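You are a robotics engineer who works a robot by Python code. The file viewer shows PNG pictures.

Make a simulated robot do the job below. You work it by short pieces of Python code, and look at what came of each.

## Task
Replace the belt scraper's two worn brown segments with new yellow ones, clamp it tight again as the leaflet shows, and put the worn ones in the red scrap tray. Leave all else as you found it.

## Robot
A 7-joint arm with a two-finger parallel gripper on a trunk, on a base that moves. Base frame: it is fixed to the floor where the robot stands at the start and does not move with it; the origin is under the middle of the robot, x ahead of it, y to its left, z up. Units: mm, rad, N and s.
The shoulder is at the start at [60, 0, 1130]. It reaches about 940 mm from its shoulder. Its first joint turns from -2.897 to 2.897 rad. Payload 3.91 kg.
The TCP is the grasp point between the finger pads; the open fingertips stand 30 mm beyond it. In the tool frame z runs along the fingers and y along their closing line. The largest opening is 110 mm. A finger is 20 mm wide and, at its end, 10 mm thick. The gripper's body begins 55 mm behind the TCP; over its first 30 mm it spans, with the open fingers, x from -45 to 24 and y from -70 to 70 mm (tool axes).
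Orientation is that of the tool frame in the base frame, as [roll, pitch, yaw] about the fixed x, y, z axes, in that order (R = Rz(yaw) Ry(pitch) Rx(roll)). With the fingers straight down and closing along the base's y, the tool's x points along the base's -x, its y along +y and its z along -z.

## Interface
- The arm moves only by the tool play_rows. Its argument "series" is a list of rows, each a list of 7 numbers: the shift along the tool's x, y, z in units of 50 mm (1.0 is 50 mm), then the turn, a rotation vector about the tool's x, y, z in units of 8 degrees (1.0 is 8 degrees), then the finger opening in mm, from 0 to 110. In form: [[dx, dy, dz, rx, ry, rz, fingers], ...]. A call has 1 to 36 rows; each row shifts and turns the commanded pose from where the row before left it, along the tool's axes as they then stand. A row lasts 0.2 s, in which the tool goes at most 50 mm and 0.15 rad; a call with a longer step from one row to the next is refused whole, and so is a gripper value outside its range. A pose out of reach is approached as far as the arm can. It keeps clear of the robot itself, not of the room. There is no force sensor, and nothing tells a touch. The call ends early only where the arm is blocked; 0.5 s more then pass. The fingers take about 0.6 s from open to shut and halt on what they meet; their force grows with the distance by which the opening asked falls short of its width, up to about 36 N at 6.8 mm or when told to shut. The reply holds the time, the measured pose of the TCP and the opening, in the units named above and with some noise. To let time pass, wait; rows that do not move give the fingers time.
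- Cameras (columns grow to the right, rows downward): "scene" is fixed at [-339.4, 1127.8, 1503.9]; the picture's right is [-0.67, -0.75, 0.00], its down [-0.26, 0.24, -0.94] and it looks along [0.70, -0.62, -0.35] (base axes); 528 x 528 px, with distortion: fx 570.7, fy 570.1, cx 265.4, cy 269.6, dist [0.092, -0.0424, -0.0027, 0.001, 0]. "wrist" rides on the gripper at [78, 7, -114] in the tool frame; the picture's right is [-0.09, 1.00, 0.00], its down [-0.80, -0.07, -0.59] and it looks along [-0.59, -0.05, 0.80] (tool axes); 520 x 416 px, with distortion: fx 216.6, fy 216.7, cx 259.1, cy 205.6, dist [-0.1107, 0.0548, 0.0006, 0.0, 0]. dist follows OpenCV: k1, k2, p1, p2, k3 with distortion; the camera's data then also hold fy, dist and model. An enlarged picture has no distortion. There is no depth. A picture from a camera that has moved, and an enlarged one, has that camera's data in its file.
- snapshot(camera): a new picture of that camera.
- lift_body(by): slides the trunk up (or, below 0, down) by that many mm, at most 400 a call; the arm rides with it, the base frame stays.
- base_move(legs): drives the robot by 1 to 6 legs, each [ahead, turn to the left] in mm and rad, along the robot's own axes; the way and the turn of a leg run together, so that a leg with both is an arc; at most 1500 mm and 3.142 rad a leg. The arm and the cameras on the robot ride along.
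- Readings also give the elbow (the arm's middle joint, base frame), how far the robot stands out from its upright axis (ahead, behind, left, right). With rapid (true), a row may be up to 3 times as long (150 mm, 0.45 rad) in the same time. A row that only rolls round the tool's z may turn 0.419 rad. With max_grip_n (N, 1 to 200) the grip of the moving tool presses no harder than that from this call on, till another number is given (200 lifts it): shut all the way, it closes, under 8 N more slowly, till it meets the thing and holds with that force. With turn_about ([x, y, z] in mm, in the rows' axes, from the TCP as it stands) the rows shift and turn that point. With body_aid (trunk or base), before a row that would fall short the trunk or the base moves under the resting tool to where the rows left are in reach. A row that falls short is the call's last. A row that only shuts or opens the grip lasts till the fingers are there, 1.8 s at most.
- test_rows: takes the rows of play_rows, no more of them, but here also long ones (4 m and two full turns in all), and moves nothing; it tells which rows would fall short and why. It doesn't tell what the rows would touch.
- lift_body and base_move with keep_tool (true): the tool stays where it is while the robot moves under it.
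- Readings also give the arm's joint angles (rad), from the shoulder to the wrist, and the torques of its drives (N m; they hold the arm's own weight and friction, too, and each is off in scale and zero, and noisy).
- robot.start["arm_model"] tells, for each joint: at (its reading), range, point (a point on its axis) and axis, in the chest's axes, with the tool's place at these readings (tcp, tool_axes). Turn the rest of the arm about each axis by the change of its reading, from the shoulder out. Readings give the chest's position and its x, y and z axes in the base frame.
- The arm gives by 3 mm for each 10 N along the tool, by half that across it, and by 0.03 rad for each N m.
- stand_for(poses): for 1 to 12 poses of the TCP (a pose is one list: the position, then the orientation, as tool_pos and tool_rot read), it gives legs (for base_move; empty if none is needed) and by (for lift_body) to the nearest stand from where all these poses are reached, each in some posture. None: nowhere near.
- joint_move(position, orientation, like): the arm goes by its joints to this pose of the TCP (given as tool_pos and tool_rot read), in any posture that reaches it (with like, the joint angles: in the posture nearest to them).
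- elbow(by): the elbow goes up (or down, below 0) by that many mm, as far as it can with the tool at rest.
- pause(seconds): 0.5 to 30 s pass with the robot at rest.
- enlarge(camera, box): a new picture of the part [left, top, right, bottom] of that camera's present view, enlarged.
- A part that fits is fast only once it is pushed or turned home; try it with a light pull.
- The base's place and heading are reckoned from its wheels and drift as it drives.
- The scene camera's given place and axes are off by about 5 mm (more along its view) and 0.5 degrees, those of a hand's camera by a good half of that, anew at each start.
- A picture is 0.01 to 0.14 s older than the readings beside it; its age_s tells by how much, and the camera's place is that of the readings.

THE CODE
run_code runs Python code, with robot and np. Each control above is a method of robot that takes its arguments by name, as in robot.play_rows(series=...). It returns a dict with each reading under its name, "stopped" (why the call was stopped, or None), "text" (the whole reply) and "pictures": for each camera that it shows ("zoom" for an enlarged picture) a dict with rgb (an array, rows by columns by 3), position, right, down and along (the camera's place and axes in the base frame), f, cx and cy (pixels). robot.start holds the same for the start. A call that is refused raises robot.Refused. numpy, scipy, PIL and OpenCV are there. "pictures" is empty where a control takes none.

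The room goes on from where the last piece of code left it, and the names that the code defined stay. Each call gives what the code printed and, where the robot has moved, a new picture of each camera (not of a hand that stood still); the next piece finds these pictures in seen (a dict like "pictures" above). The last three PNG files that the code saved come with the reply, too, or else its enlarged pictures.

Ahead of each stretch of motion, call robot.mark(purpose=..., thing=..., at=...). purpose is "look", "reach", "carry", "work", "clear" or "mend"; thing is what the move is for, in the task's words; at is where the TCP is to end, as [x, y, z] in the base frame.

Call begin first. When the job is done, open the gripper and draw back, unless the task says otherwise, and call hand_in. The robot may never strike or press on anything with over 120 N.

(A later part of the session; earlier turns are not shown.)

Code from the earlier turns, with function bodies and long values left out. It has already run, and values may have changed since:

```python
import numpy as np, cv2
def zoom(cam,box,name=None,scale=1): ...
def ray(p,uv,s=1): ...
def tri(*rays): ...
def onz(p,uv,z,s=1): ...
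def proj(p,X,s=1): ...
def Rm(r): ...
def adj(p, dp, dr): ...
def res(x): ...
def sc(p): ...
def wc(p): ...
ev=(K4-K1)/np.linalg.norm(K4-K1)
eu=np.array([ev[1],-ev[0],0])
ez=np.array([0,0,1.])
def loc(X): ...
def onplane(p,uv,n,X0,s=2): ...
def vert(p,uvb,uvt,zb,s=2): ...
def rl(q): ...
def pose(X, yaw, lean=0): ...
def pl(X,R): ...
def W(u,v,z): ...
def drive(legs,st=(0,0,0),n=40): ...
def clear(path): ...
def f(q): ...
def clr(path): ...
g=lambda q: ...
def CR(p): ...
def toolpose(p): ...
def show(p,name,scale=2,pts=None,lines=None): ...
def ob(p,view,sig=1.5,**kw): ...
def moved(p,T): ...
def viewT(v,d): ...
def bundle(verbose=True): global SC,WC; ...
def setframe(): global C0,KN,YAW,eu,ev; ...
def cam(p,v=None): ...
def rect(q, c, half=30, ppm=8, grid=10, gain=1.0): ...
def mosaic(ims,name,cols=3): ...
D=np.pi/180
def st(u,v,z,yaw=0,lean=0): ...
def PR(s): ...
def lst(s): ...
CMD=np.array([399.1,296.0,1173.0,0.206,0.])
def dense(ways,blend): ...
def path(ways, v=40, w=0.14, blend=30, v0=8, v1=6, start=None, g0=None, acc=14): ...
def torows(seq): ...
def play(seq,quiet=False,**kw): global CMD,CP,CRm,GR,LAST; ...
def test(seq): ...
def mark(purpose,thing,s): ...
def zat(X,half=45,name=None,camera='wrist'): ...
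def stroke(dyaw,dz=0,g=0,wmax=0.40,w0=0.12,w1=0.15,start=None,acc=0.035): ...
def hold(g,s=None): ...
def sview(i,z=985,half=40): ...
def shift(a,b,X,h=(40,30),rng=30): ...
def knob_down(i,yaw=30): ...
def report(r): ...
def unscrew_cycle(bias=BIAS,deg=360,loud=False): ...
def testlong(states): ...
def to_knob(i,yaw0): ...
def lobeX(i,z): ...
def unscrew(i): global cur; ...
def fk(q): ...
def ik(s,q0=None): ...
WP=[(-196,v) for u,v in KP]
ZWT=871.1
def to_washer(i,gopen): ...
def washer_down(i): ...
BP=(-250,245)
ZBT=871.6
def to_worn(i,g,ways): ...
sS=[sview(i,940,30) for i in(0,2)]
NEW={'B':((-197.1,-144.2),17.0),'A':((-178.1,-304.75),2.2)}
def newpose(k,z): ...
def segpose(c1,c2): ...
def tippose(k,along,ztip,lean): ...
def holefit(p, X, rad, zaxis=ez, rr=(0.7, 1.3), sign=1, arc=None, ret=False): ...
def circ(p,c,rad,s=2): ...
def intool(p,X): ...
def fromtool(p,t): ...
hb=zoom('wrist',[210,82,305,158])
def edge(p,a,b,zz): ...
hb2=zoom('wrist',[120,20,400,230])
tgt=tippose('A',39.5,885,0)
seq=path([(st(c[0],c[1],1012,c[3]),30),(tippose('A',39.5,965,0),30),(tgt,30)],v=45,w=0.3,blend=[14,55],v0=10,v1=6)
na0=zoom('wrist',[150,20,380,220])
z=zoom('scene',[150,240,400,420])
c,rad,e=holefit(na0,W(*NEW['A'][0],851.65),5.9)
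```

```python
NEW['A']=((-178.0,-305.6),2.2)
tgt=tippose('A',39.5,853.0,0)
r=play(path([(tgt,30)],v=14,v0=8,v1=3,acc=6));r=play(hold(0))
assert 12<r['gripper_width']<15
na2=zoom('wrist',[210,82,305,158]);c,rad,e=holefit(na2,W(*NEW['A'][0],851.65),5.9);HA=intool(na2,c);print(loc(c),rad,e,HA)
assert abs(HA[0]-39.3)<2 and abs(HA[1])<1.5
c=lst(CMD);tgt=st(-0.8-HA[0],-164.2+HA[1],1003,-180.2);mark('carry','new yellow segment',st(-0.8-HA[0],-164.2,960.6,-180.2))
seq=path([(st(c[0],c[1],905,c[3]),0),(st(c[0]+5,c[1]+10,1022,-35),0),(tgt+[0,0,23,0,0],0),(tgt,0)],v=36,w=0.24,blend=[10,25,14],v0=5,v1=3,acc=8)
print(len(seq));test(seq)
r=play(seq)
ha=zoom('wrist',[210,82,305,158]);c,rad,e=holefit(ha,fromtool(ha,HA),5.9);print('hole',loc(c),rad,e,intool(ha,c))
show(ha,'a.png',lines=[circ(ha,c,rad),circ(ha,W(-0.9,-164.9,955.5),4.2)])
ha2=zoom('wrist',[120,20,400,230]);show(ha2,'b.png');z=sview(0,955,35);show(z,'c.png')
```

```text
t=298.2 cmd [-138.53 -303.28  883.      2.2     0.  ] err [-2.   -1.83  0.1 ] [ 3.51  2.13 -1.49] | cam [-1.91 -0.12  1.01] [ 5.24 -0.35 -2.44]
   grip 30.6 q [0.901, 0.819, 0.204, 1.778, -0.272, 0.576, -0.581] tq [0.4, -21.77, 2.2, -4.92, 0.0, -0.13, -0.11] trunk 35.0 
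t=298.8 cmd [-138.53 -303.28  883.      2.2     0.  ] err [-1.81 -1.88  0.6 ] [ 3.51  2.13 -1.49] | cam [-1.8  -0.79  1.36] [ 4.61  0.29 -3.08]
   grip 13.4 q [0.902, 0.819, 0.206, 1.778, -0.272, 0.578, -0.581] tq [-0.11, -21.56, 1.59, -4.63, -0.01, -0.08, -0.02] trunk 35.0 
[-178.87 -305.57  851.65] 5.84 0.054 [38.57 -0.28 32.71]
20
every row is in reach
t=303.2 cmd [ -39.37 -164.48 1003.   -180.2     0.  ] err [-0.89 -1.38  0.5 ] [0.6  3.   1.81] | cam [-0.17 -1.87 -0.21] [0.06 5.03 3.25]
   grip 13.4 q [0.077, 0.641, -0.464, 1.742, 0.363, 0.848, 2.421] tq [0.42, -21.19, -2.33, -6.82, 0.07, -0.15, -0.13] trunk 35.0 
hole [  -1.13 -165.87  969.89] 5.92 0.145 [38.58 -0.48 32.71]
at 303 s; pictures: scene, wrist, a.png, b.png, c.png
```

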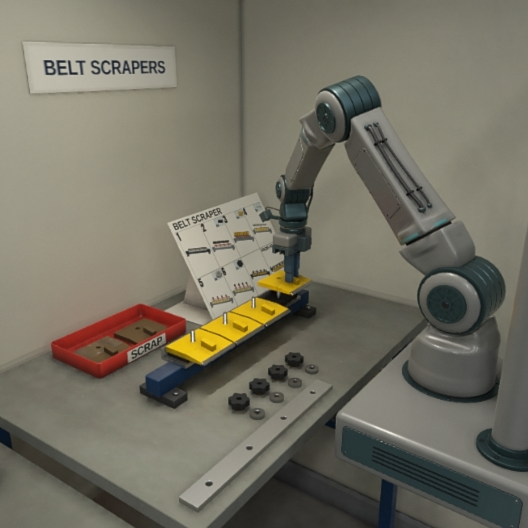

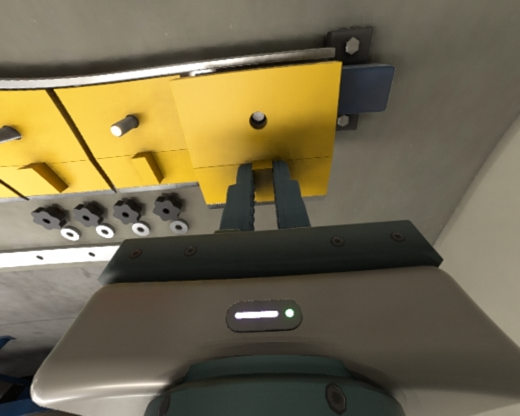

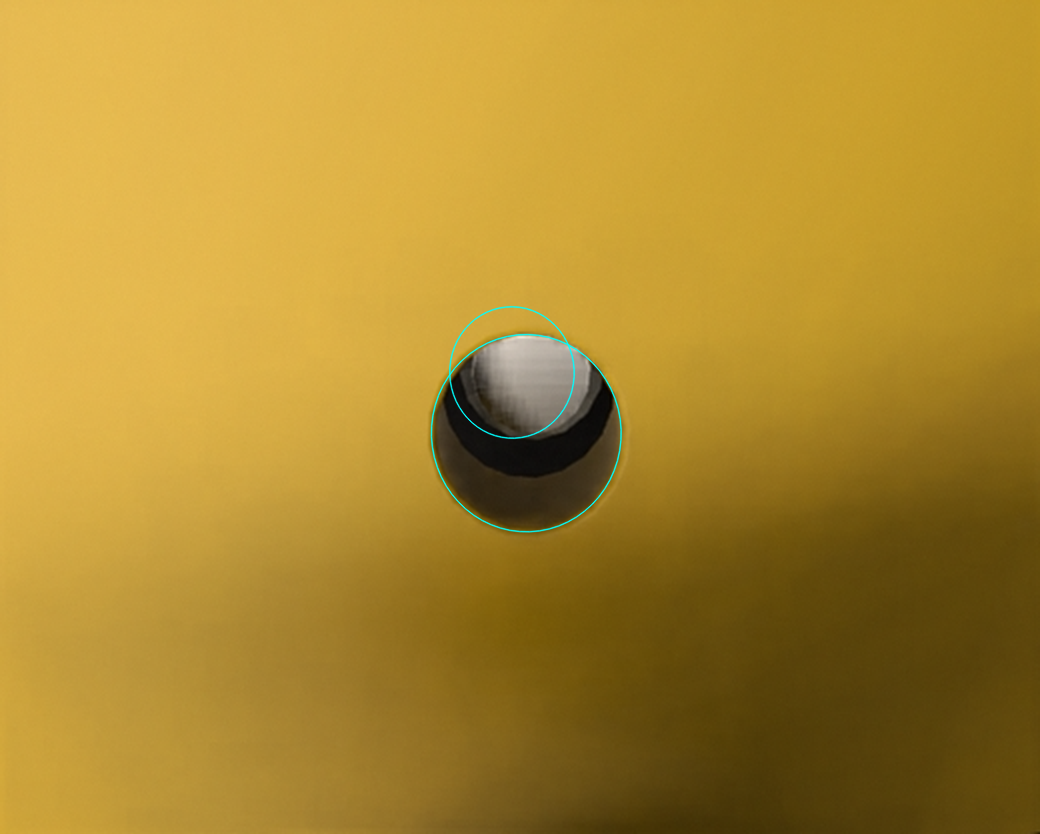

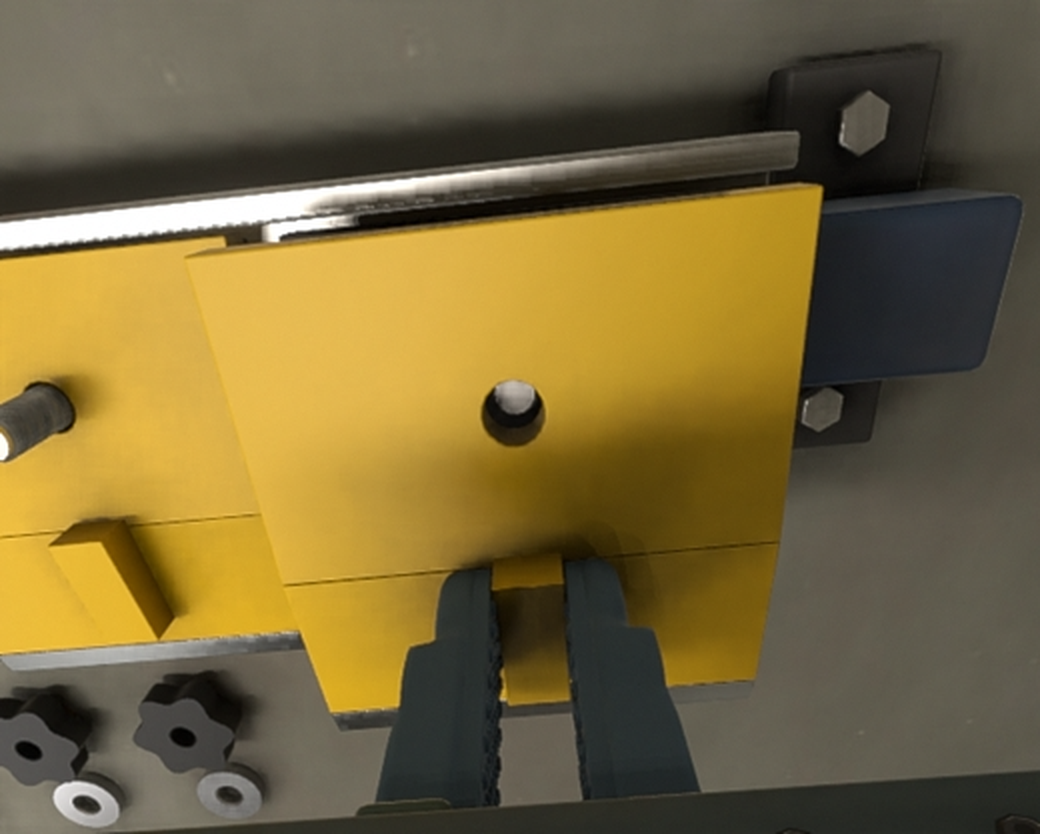

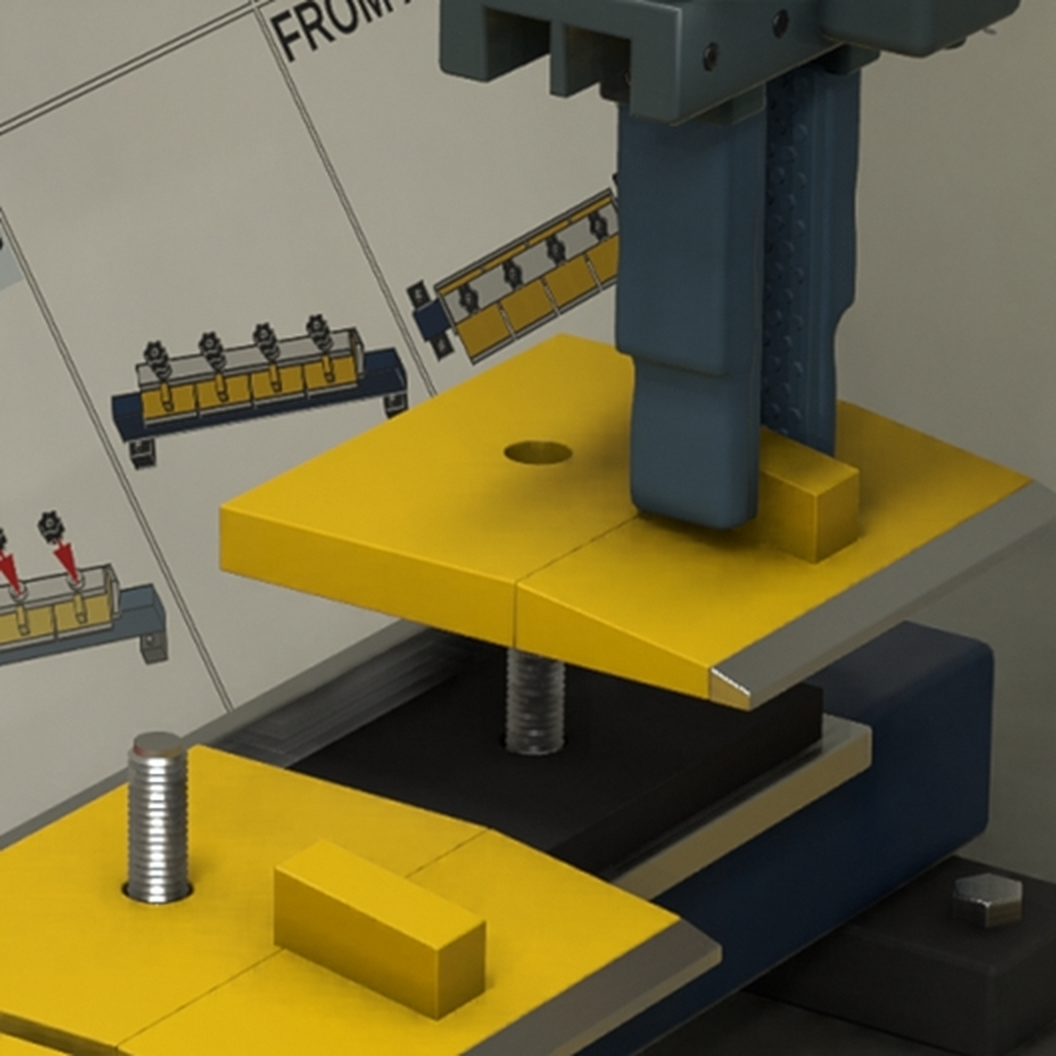

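```python
sp=loc(onz(wc(ha),(531,366),955.5,2));d=sp[:2]-loc(c)[:2];print('stud',sp,d)
e1=edge(ha2,(187,257),(823,185),970.3);e2=edge(ha2,(0,250),(797,167),928);e3=edge(ha2,(286,585),(778,542),970.3);print(e1,e2,e3,edge(ha2,(0,537),(259,514),929.3))
dy=float(np.clip(-0.2-(e1[2]+e3[2])/2,-1,1));print('dyaw',dy)
cc=lst(CMD);u,v=cc[0]+d[0]*0.9,cc[1]+d[1]-38.6*dy*D;y=cc[3]+dy
seq=path([(st(u,v,1001.5,y),0),(st(u,v,995,y),0)],v=3.5,blend=0.5,v0=2.5,v1=3.5,acc=2)
seq+=path([(st(u,v,960.9,y),0)],start=seq[-1][:5],v=9,v0=3.5,v1=2.5,acc=3)
r=play(seq)
ha3=zoom('wrist',[120,20,400,230]);show(ha3,'a.png');z=sview(0,935,45);show(z,'b.png')
```

```text
stud [  -0.57 -166.25  955.5 ] [ 0.57 -0.38]
(array([  28.43, -114.96,  970.3 ]), array([  29.13, -217.3 ,  970.3 ]), np.float64(0.4)) (array([ 30.3 , -60.34, 928.  ]), array([  29.99, -225.54,  928.  ]), np.float64(-0.11)) (array([ -31.15, -115.17,  970.3 ]), array([ -30.56, -217.26,  970.3 ]), np.float64(0.33)) (array([-30.67, -29.83, 929.3 ]), array([-30.53, -98.31, 929.3 ]), np.float64(0.11))
dyaw -0.565
t=305.1 cmd [ -38.86 -164.48  960.9  -180.76    0.  ] err [-1.68 -1.72  0.6 ] [ 1.69  6.98 -2.33] | cam [ 0.26 -1.68  1.54] [-0.39  9.51 -0.46]
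   grip 13.4 q [0.096, 0.712, -0.438, 1.758, 0.405, 0.771, 2.403] tq [-0.58, -21.58, -2.08, -6.77, 0.25, -0.37, -0.03] trunk 35.0
at 305 s; pictures: scene, wrist, a.png, b.png
```

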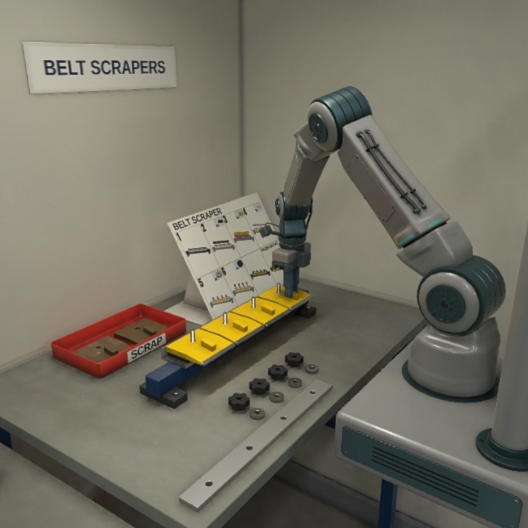

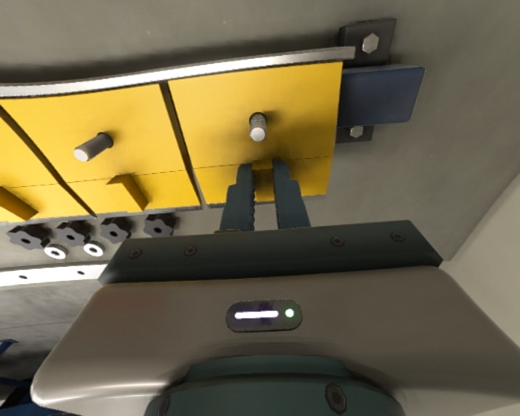

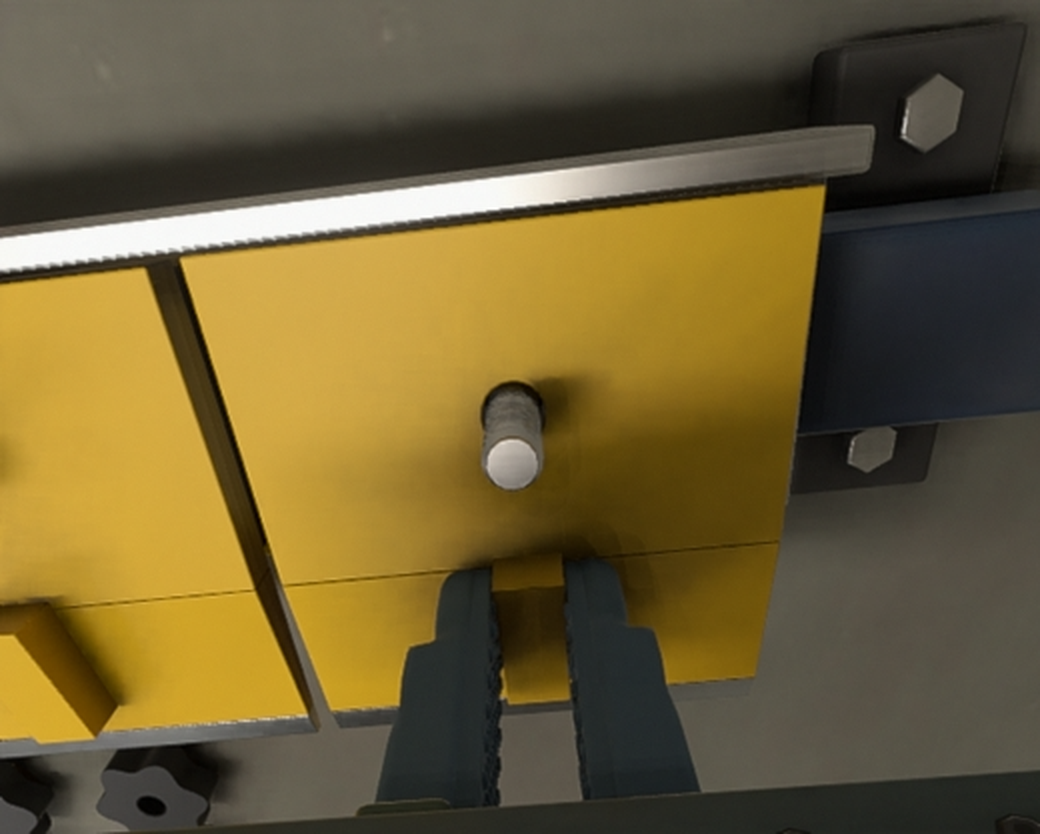

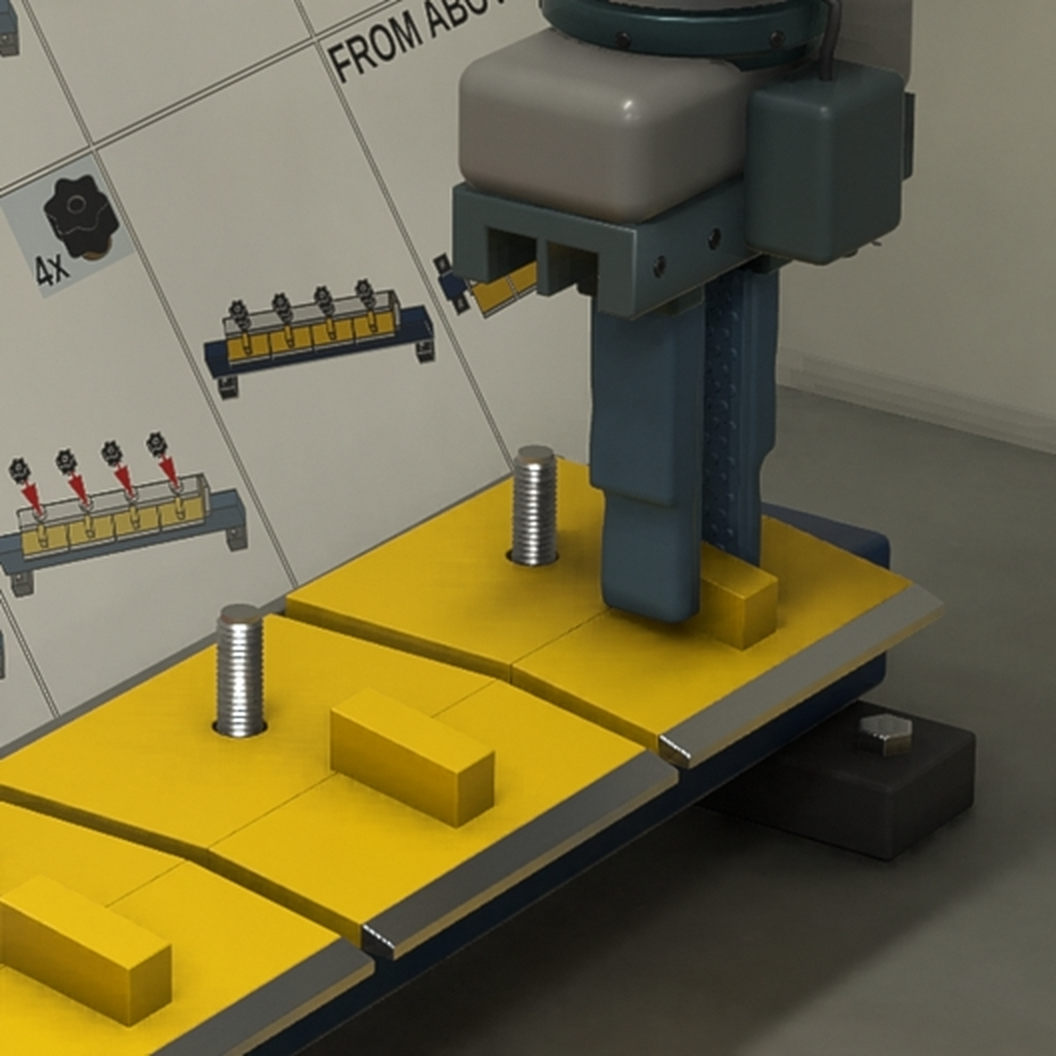

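```python
sbar0=zoom('scene',[170,370,340,520])
c=lst(CMD);mark('clear','new yellow segment',st(c[0],c[1],1000,c[3]));play(hold(30),quiet=True)
BY2=-90.5;tgt=st(BP[0],BP[1],900,BY2);mark('reach','clamp bar',st(*BP,ZBT,BY2))
seq=path([(st(c[0],c[1],1012,c[3]),30),(st(*BP,975,BY2),52),(tgt,52)],v=45,w=0.14,blend=[14,55],v0=10,v1=6)
r=play(seq)
b0=zoom('wrist',[150,0,380,230]);show(b0,'a.png');z=zoom('scene',[170,370,340,520]);show(z,'b.png')
b0z=zat(W(-250,245+54,849.6),45);c,rad,e=holefit(b0z,W(-250,244+54.8,849.6),6,sign=0);print(loc(c),rad,e);show(b0z,'c.png',lines=[circ(b0z,c,rad)])
```

```text
t=310.2 cmd [-250.   245.   900.   -90.5    0. ] err [ 1.26 -0.99 -0.2 ] [1.03 3.58 0.25] | cam [ 0.74 -0.96  0.42] [-0.01  2.33 -1.19]
   grip 51.2 q [-0.654, 0.518, -0.016, 2.428, 0.054, 0.197, 2.152] tq [0.64, -14.67, 1.05, -2.08, 0.02, -0.16, -0.11] trunk 35.0 
[-249.    296.81  849.6 ] 6.3 0.047
at 310 s; pictures: scene, wrist, a.png, b.png, c.png
```

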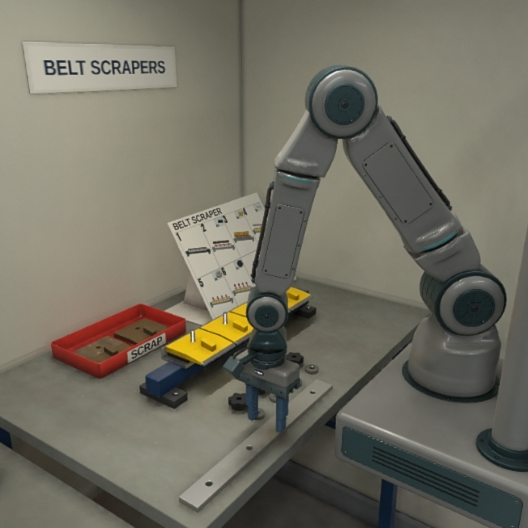

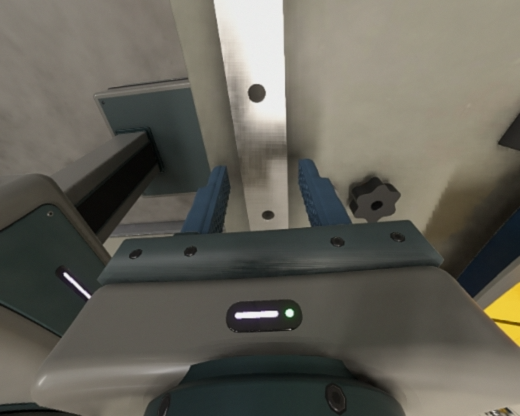

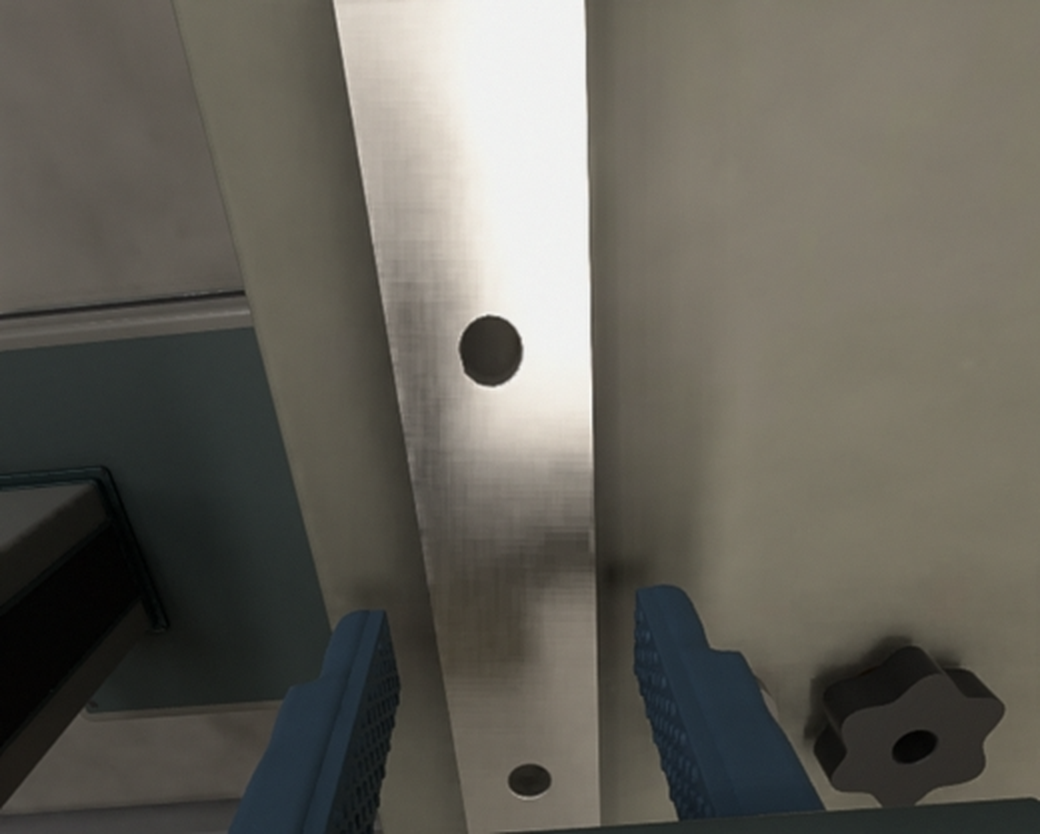

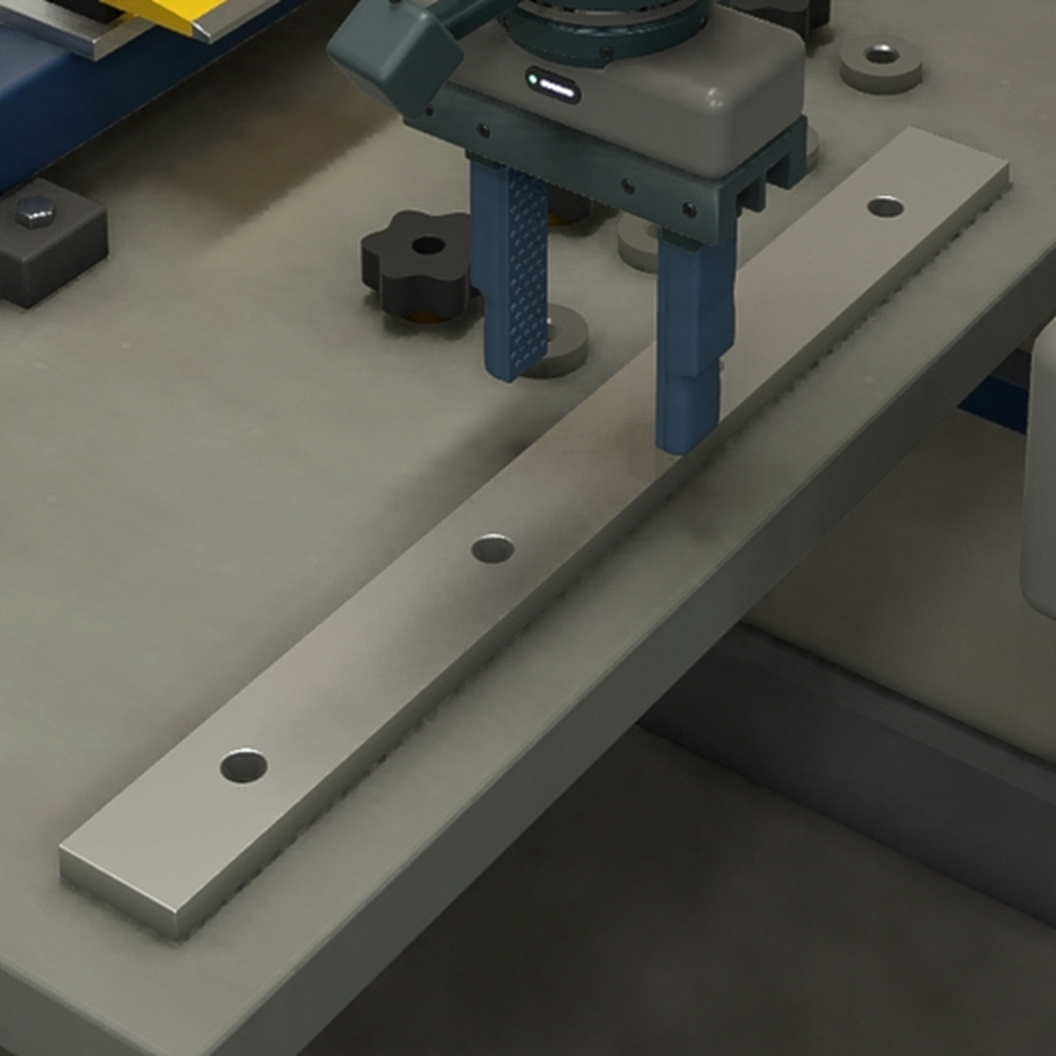

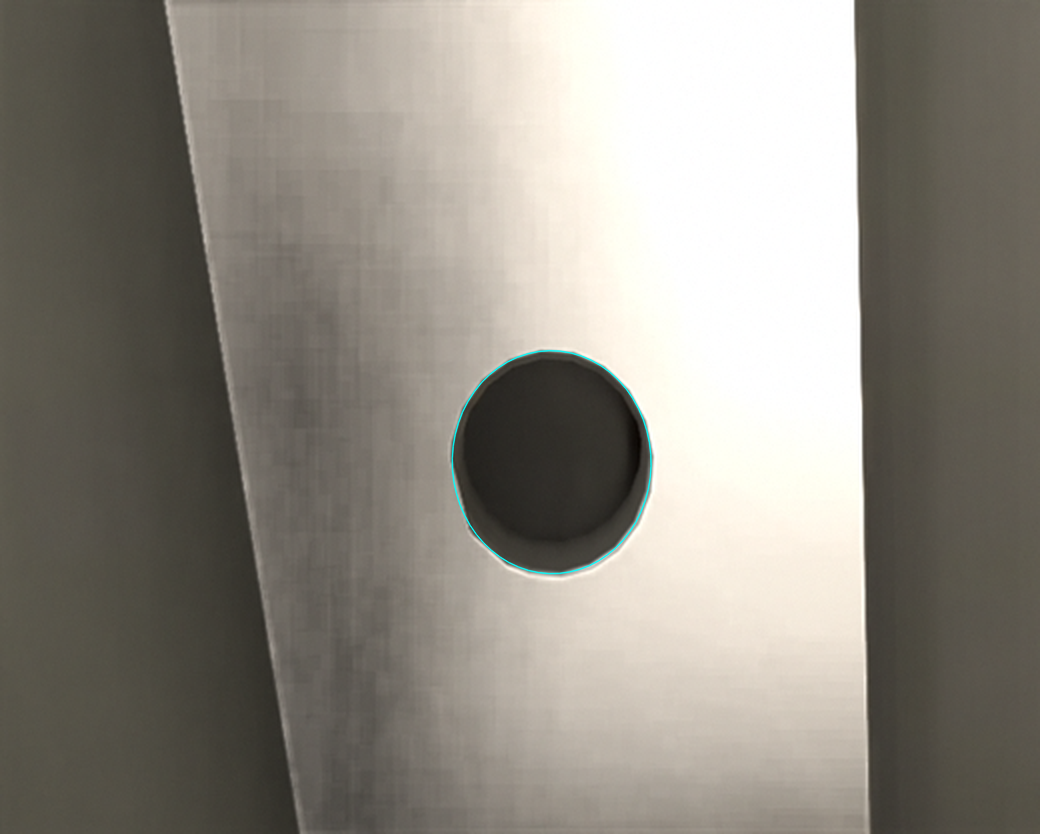

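```python
h2=loc(onz(wc(b0),(530,780),849.6,2));h3=loc(c);print(h2,h3,[loc(onz(sc(z),uv,849.6,2)) for uv in[(243,766),(493,548),(885,206)]])
P,R=toolpose(b0);off=loc(P)-lst(CMD)[:3];mid=(h2+h3)/2-off;print(mid)
tgt=st(mid[0],mid[1],871.2,BY2)
r=play(path([(tgt,52)],v=14,v0=8,v1=3,acc=6));r=play(hold(0));assert 38<r['gripper_width']<41
b1=zoom('wrist',[210,62,300,134]);c,rad,e=holefit(b1,W(*h3),6.3,sign=0);HR=intool(b1,c);print(loc(c),rad,e,HR)
assert abs(HR[0]-54.8)<2 and abs(HR[1])<1
cc=lst(CMD);tgt=st(-0.3,54.4+0.9-HR[0],993,-90.2);mark('carry','clamp bar',st(-0.3,0.5,960.8,-90.2))
seq=path([(st(cc[0],cc[1],900,BY2),0),(st(cc[0]+20,cc[1]-20,1012,BY2),0),(tgt+[0,0,19,0,0],0),(tgt,0)],v=36,blend=[10,55,12],v0=5,v1=3,acc=8)
r=play(seq)
b2=zoom('wrist',[210,62,300,134]);c,rad,e=holefit(b2,fromtool(b2,HR),6.3,sign=0,rr=(0.85,1.15));print('hole',loc(c),rad,e,intool(b2,c))
show(b2,'a.png',lines=[circ(b2,c,rad),circ(b2,W(-0.1,54.5,955.5),4.2)])
sb3=[zoom('scene',b) for b in([160,295,240,375],[235,255,315,335])];show(sb3[0],'b.png');show(sb3[1],'c.png')
```

```text
[-249.23  187.99  849.6 ] [-249.    296.81  849.6 ] [array([-248.16,  406.17,  849.6 ]), array([-248.45,  295.9 ,  849.6 ]), array([-248.98,   76.33,  849.6 ])]
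[-249.85  243.36  849.18]
t=311.4 cmd [-249.85  243.36  871.2   -90.5     0.  ] err [0.01 1.21 0.3 ] [1.03 3.58 0.25] | cam [-0.78  1.95  1.26] [-0.47  2.43 -1.48]
   grip 51.2 q [-0.644, 0.609, -0.007, 2.417, 0.063, 0.117, 2.14] tq [-0.16, -15.74, 0.72, -1.58, 0.08, -0.15, -0.06] trunk 35.0 
t=312.0 cmd [-249.85  243.36  871.2   -90.5     0.  ] err [0.25 0.95 0.3 ] [1.03 3.58 0.25] | cam [-0.61  1.61  1.26] [-0.66  1.48 -1.07]
   grip 39.5 q [-0.646, 0.609, -0.009, 2.417, 0.063, 0.117, 2.138] tq [0.03, -15.26, 0.86, -1.84, 0.04, -0.07, -0.12] trunk 35.0 
[-250.35  298.65  849.6 ] 6.34 0.059 [53.69 -0.38 22.83]
t=315.9 cmd [ -0.3    1.61 993.   -90.2    0.  ] err [ 0.23 -1.44  0.3 ] [ 1.02  3.59 -4.98] | cam [ 0.74 -1.79  0.75] [-0.37  3.16 -4.29]
   grip 39.6 q [0.016, 0.602, -0.098, 1.772, 0.08, 0.777, 1.408] tq [0.81, -23.16, 0.43, -7.03, 0.13, -0.11, -0.14] trunk 35.0 
hole [  0.35  53.52 970.91] 6.35 0.059 [53.7  -0.44 22.83]
at 316 s; pictures: scene, wrist, a.png, b.png, c.png
```

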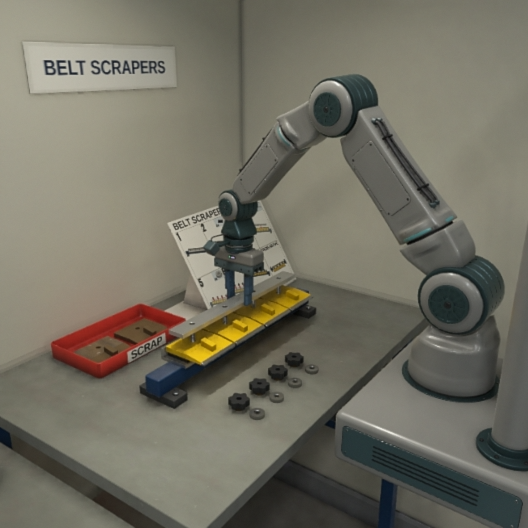

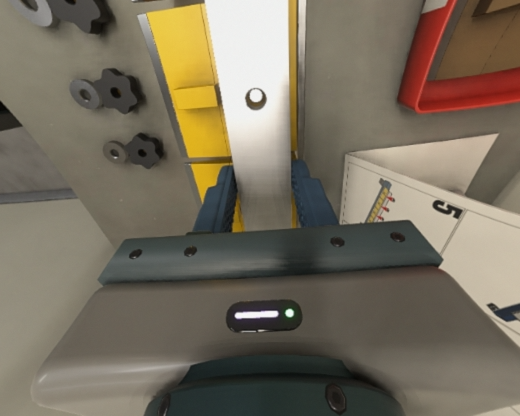

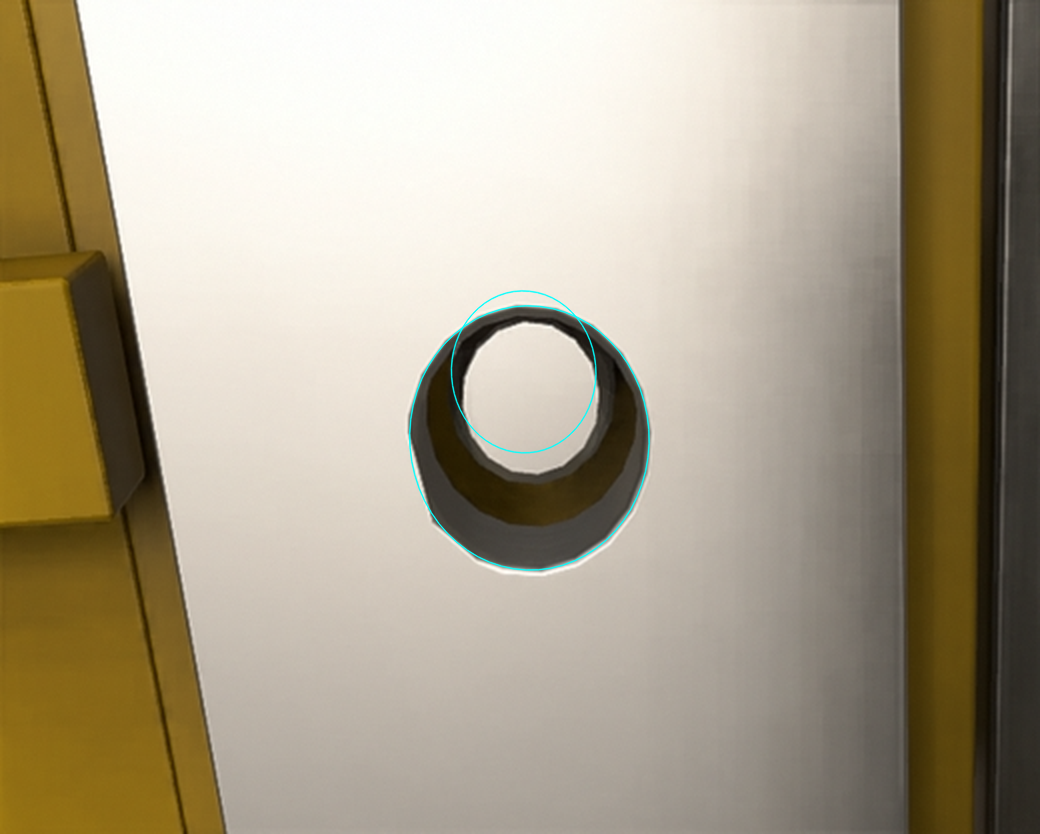

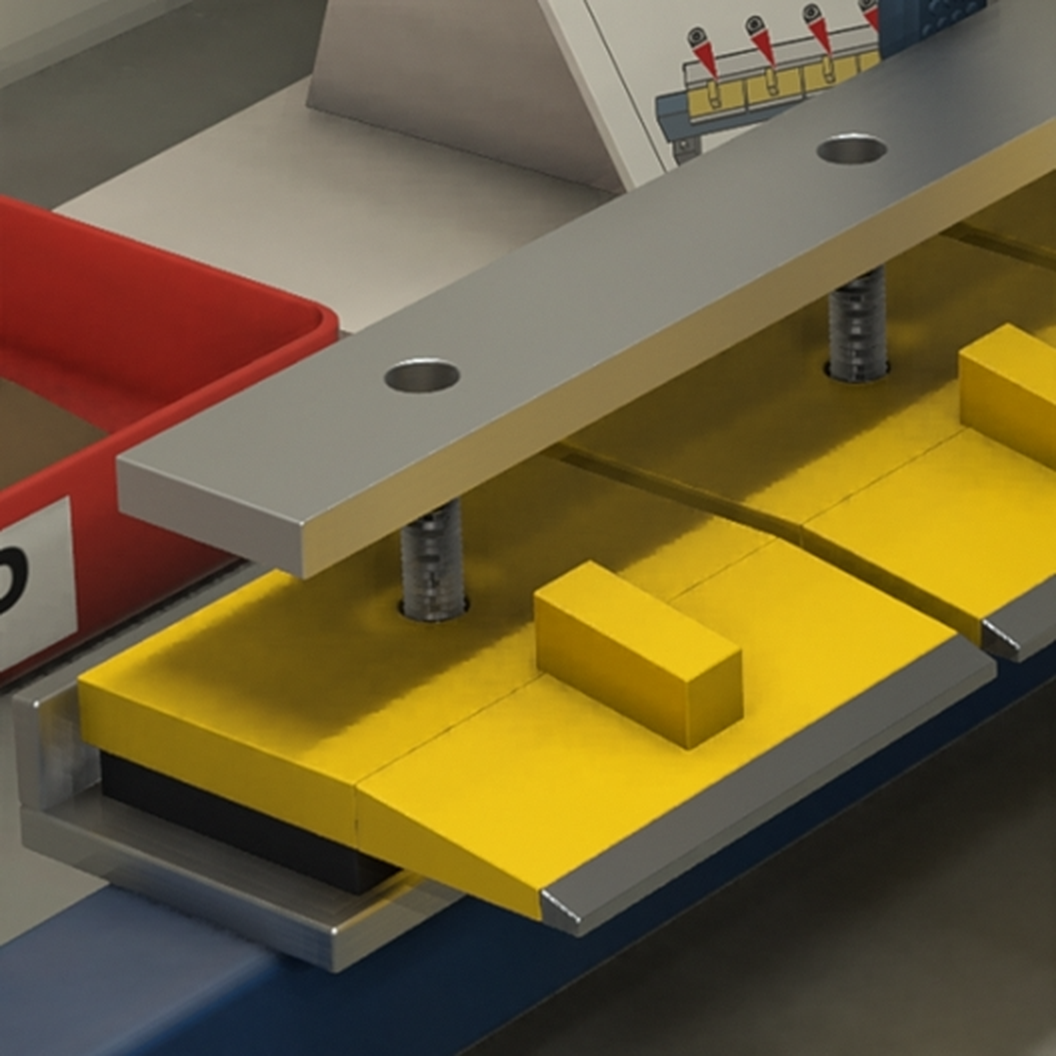

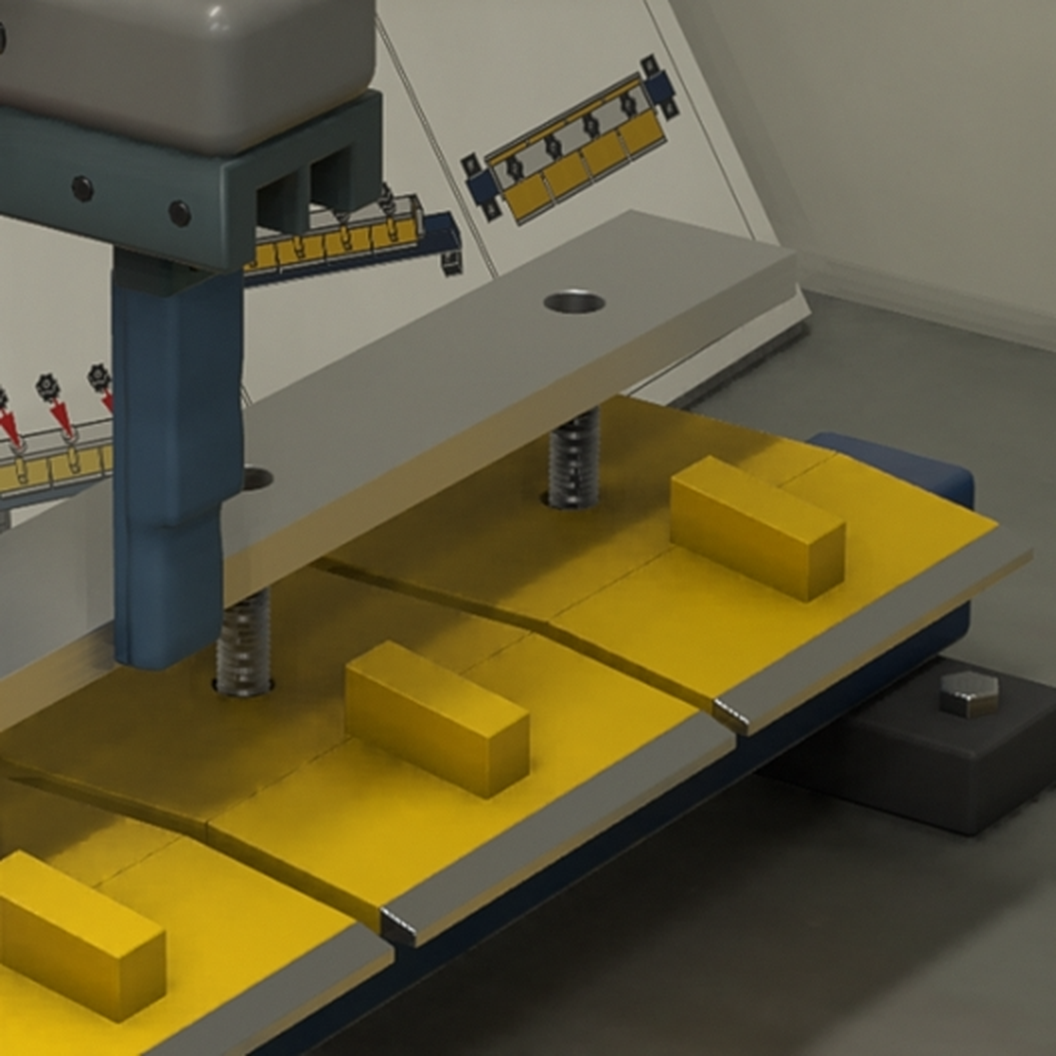

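```python
sp=loc(onz(wc(b2),(531,397),955.5,2));print('stud',sp,'move',sp[:2]-loc(c)[:2])
def lateral(p,uv,i):
    o,d=ray(sc(p),uv,2);n=np.cross(d,ez);n/=np.linalg.norm(n);X=W(*SA[i],0);return (o-X)@n,np.array([n@eu,n@ev])
SA=[(-0.9,-164.9),(-0.45,-55.3),(-0.05,54.4),(0.4,163.9)]
for p,hu,su,i in[(sb3[0],(422,376),(434,590),3),(sb3[0],(852,149),(859,350),2),(sb3[1],(575,301),(574,480),0)]:
    a,n=lateral(p,hu,i);b,_=lateral(p,su,i);print(i,round(a-b,2),n,loc(onz(sc(p),hu,970.9,2)))
```

```text
stud [  0.22  53.21 955.5 ] move [-0.13 -0.31]
3 -0.52 [-0.73 -0.68] [  0.42 164.4  970.9 ]
2 -0.57 [-0.77 -0.63] [  0.2   54.53 970.9 ]
0 -0.42 [-0.83 -0.55] [  -0.17 -165.23  970.9 ]
at 316 s; pictures: none, as the robot has not moved
```

```python
cc=lst(CMD);u,v,y=cc[0]-0.3,cc[1]-0.3,cc[3]
seq=path([(st(u,v,990.5,y),0),(st(u,v,983,y),0)],v=3.5,blend=0.5,v0=2.5,v1=3.5,acc=2)
seq+=path([(st(u,v,960.5,y),0)],start=seq[-1][:5],v=7,v0=3.5,v1=2.5,acc=3)
r=play(seq)
z=zoom('scene',[150,230,330,400]);show(z,'a.png');b3=zoom('wrist',[150,0,380,230]);show(b3,'b.png')
```

```text
t=317.8 cmd [ -0.6    1.31 960.5  -90.2    0.  ] err [ 0.85 -1.52  0.7 ] [ 1.02  2.59 -4.98] | cam [ 0.67 -2.16  1.89] [-1.02  1.77 -4.  ]
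   grip 39.6 q [0.017, 0.656, -0.094, 1.782, 0.091, 0.709, 1.403] tq [-0.07, -20.45, -0.32, -6.38, -0.01, -0.01, 0.02] trunk 35.0
at 318 s; pictures: scene, wrist, a.png, b.png
```

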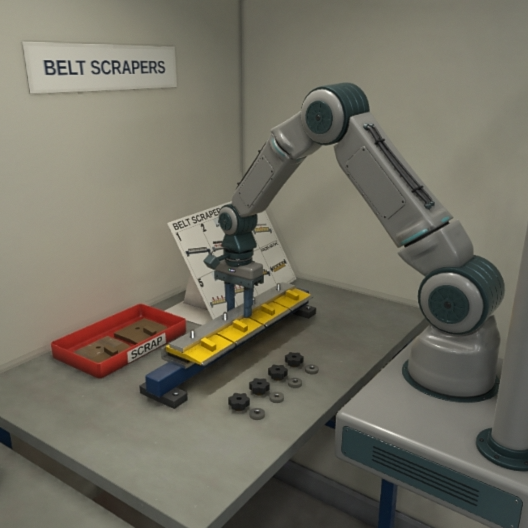

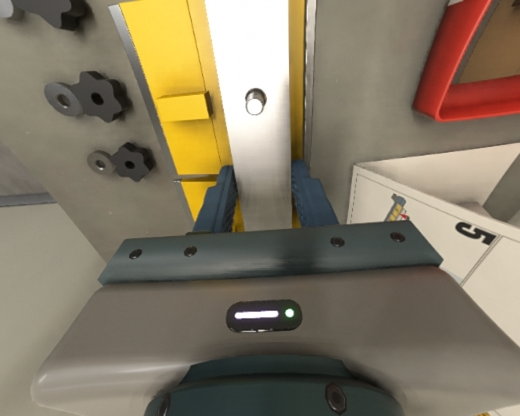

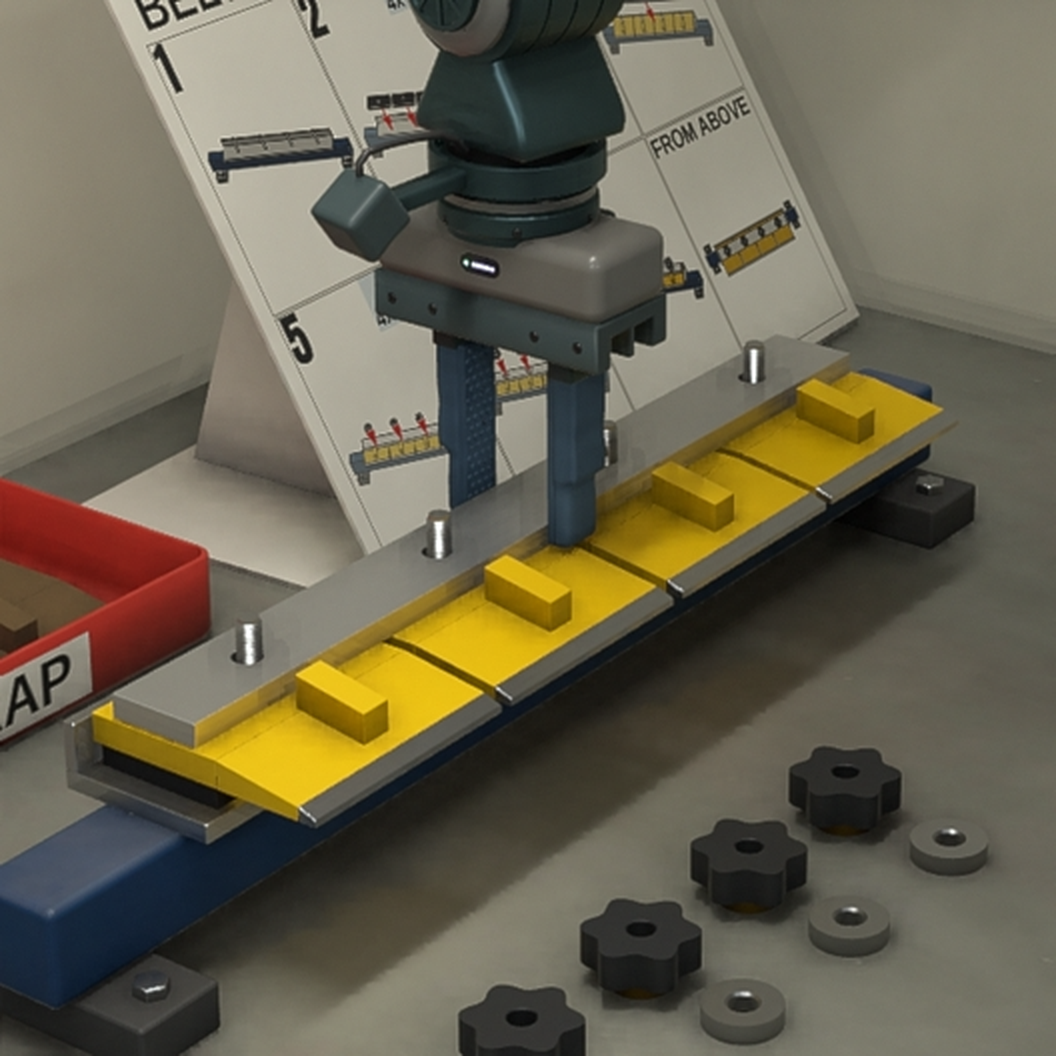

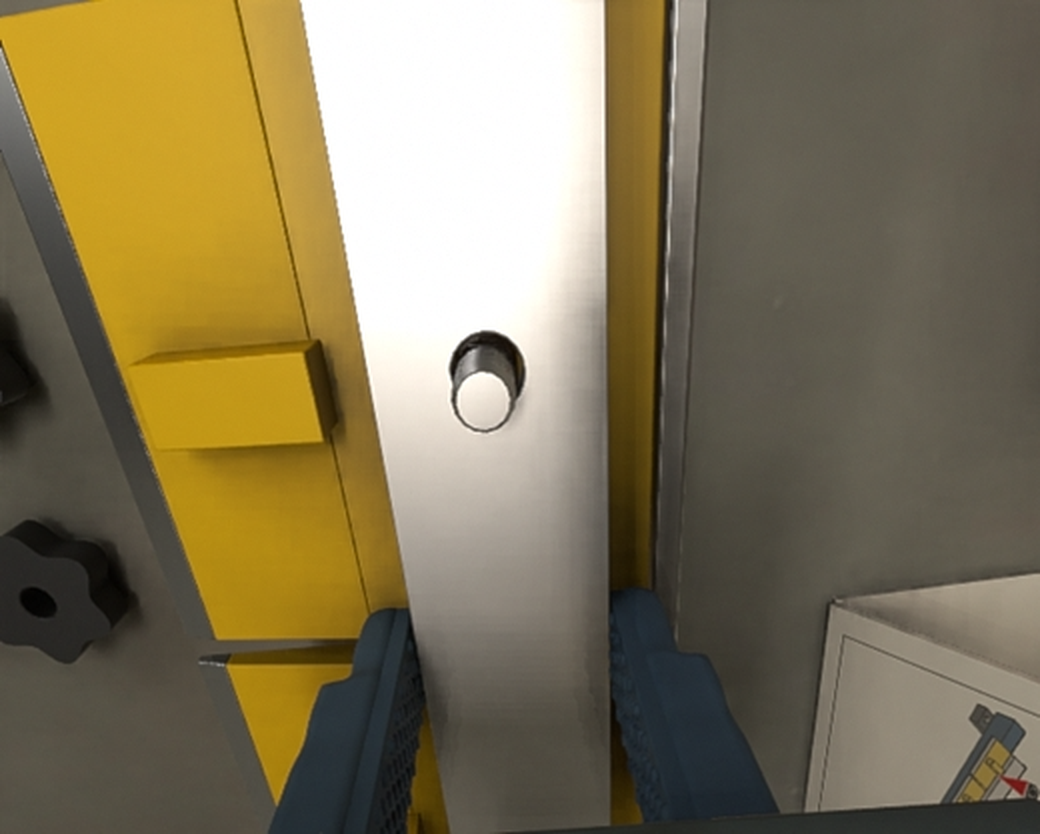

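```python
def fetch_washer(i,g,thing):
    c=lst(CMD);u,v=WP[i];mark('clear',thing,st(c[0],c[1],1005,c[3]));play(hold(g),quiet=True)
    mark('reach','washer',st(u,v,ZWT,0))
    play(path([(st(c[0],c[1],1015,c[3]),g),(st(u,v,975,0),44),(st(u,v,896,0),44)],v=45,blend=[14,50],v0=10,v1=7),quiet=True)
    p=zat(W(u,v,847.6),45);c,rad,e=holefit(p,W(u,v-0.8,847.6),15,sign=0,rr=(0.85,1.12));c2,rad2,e2=holefit(p,c,6.4,sign=0,rr=(0.75,1.25))
    print('washer',loc(c),rad,e,loc(c2),rad2,e2,'tool',intool(p,c));return p,c,rad
p,c,rad=fetch_washer(0,52,'clamp bar')
show(p,'a.png',lines=[circ(p,c,rad)])
```

```text
washer [-195.35  -10.7   847.6 ] 14.96 0.036 [-195.81  -10.68  847.6 ] 5.51 0.022 tool [ 0.09 -0.08 49.17]
at 322 s; pictures: scene, wrist, a.png
```

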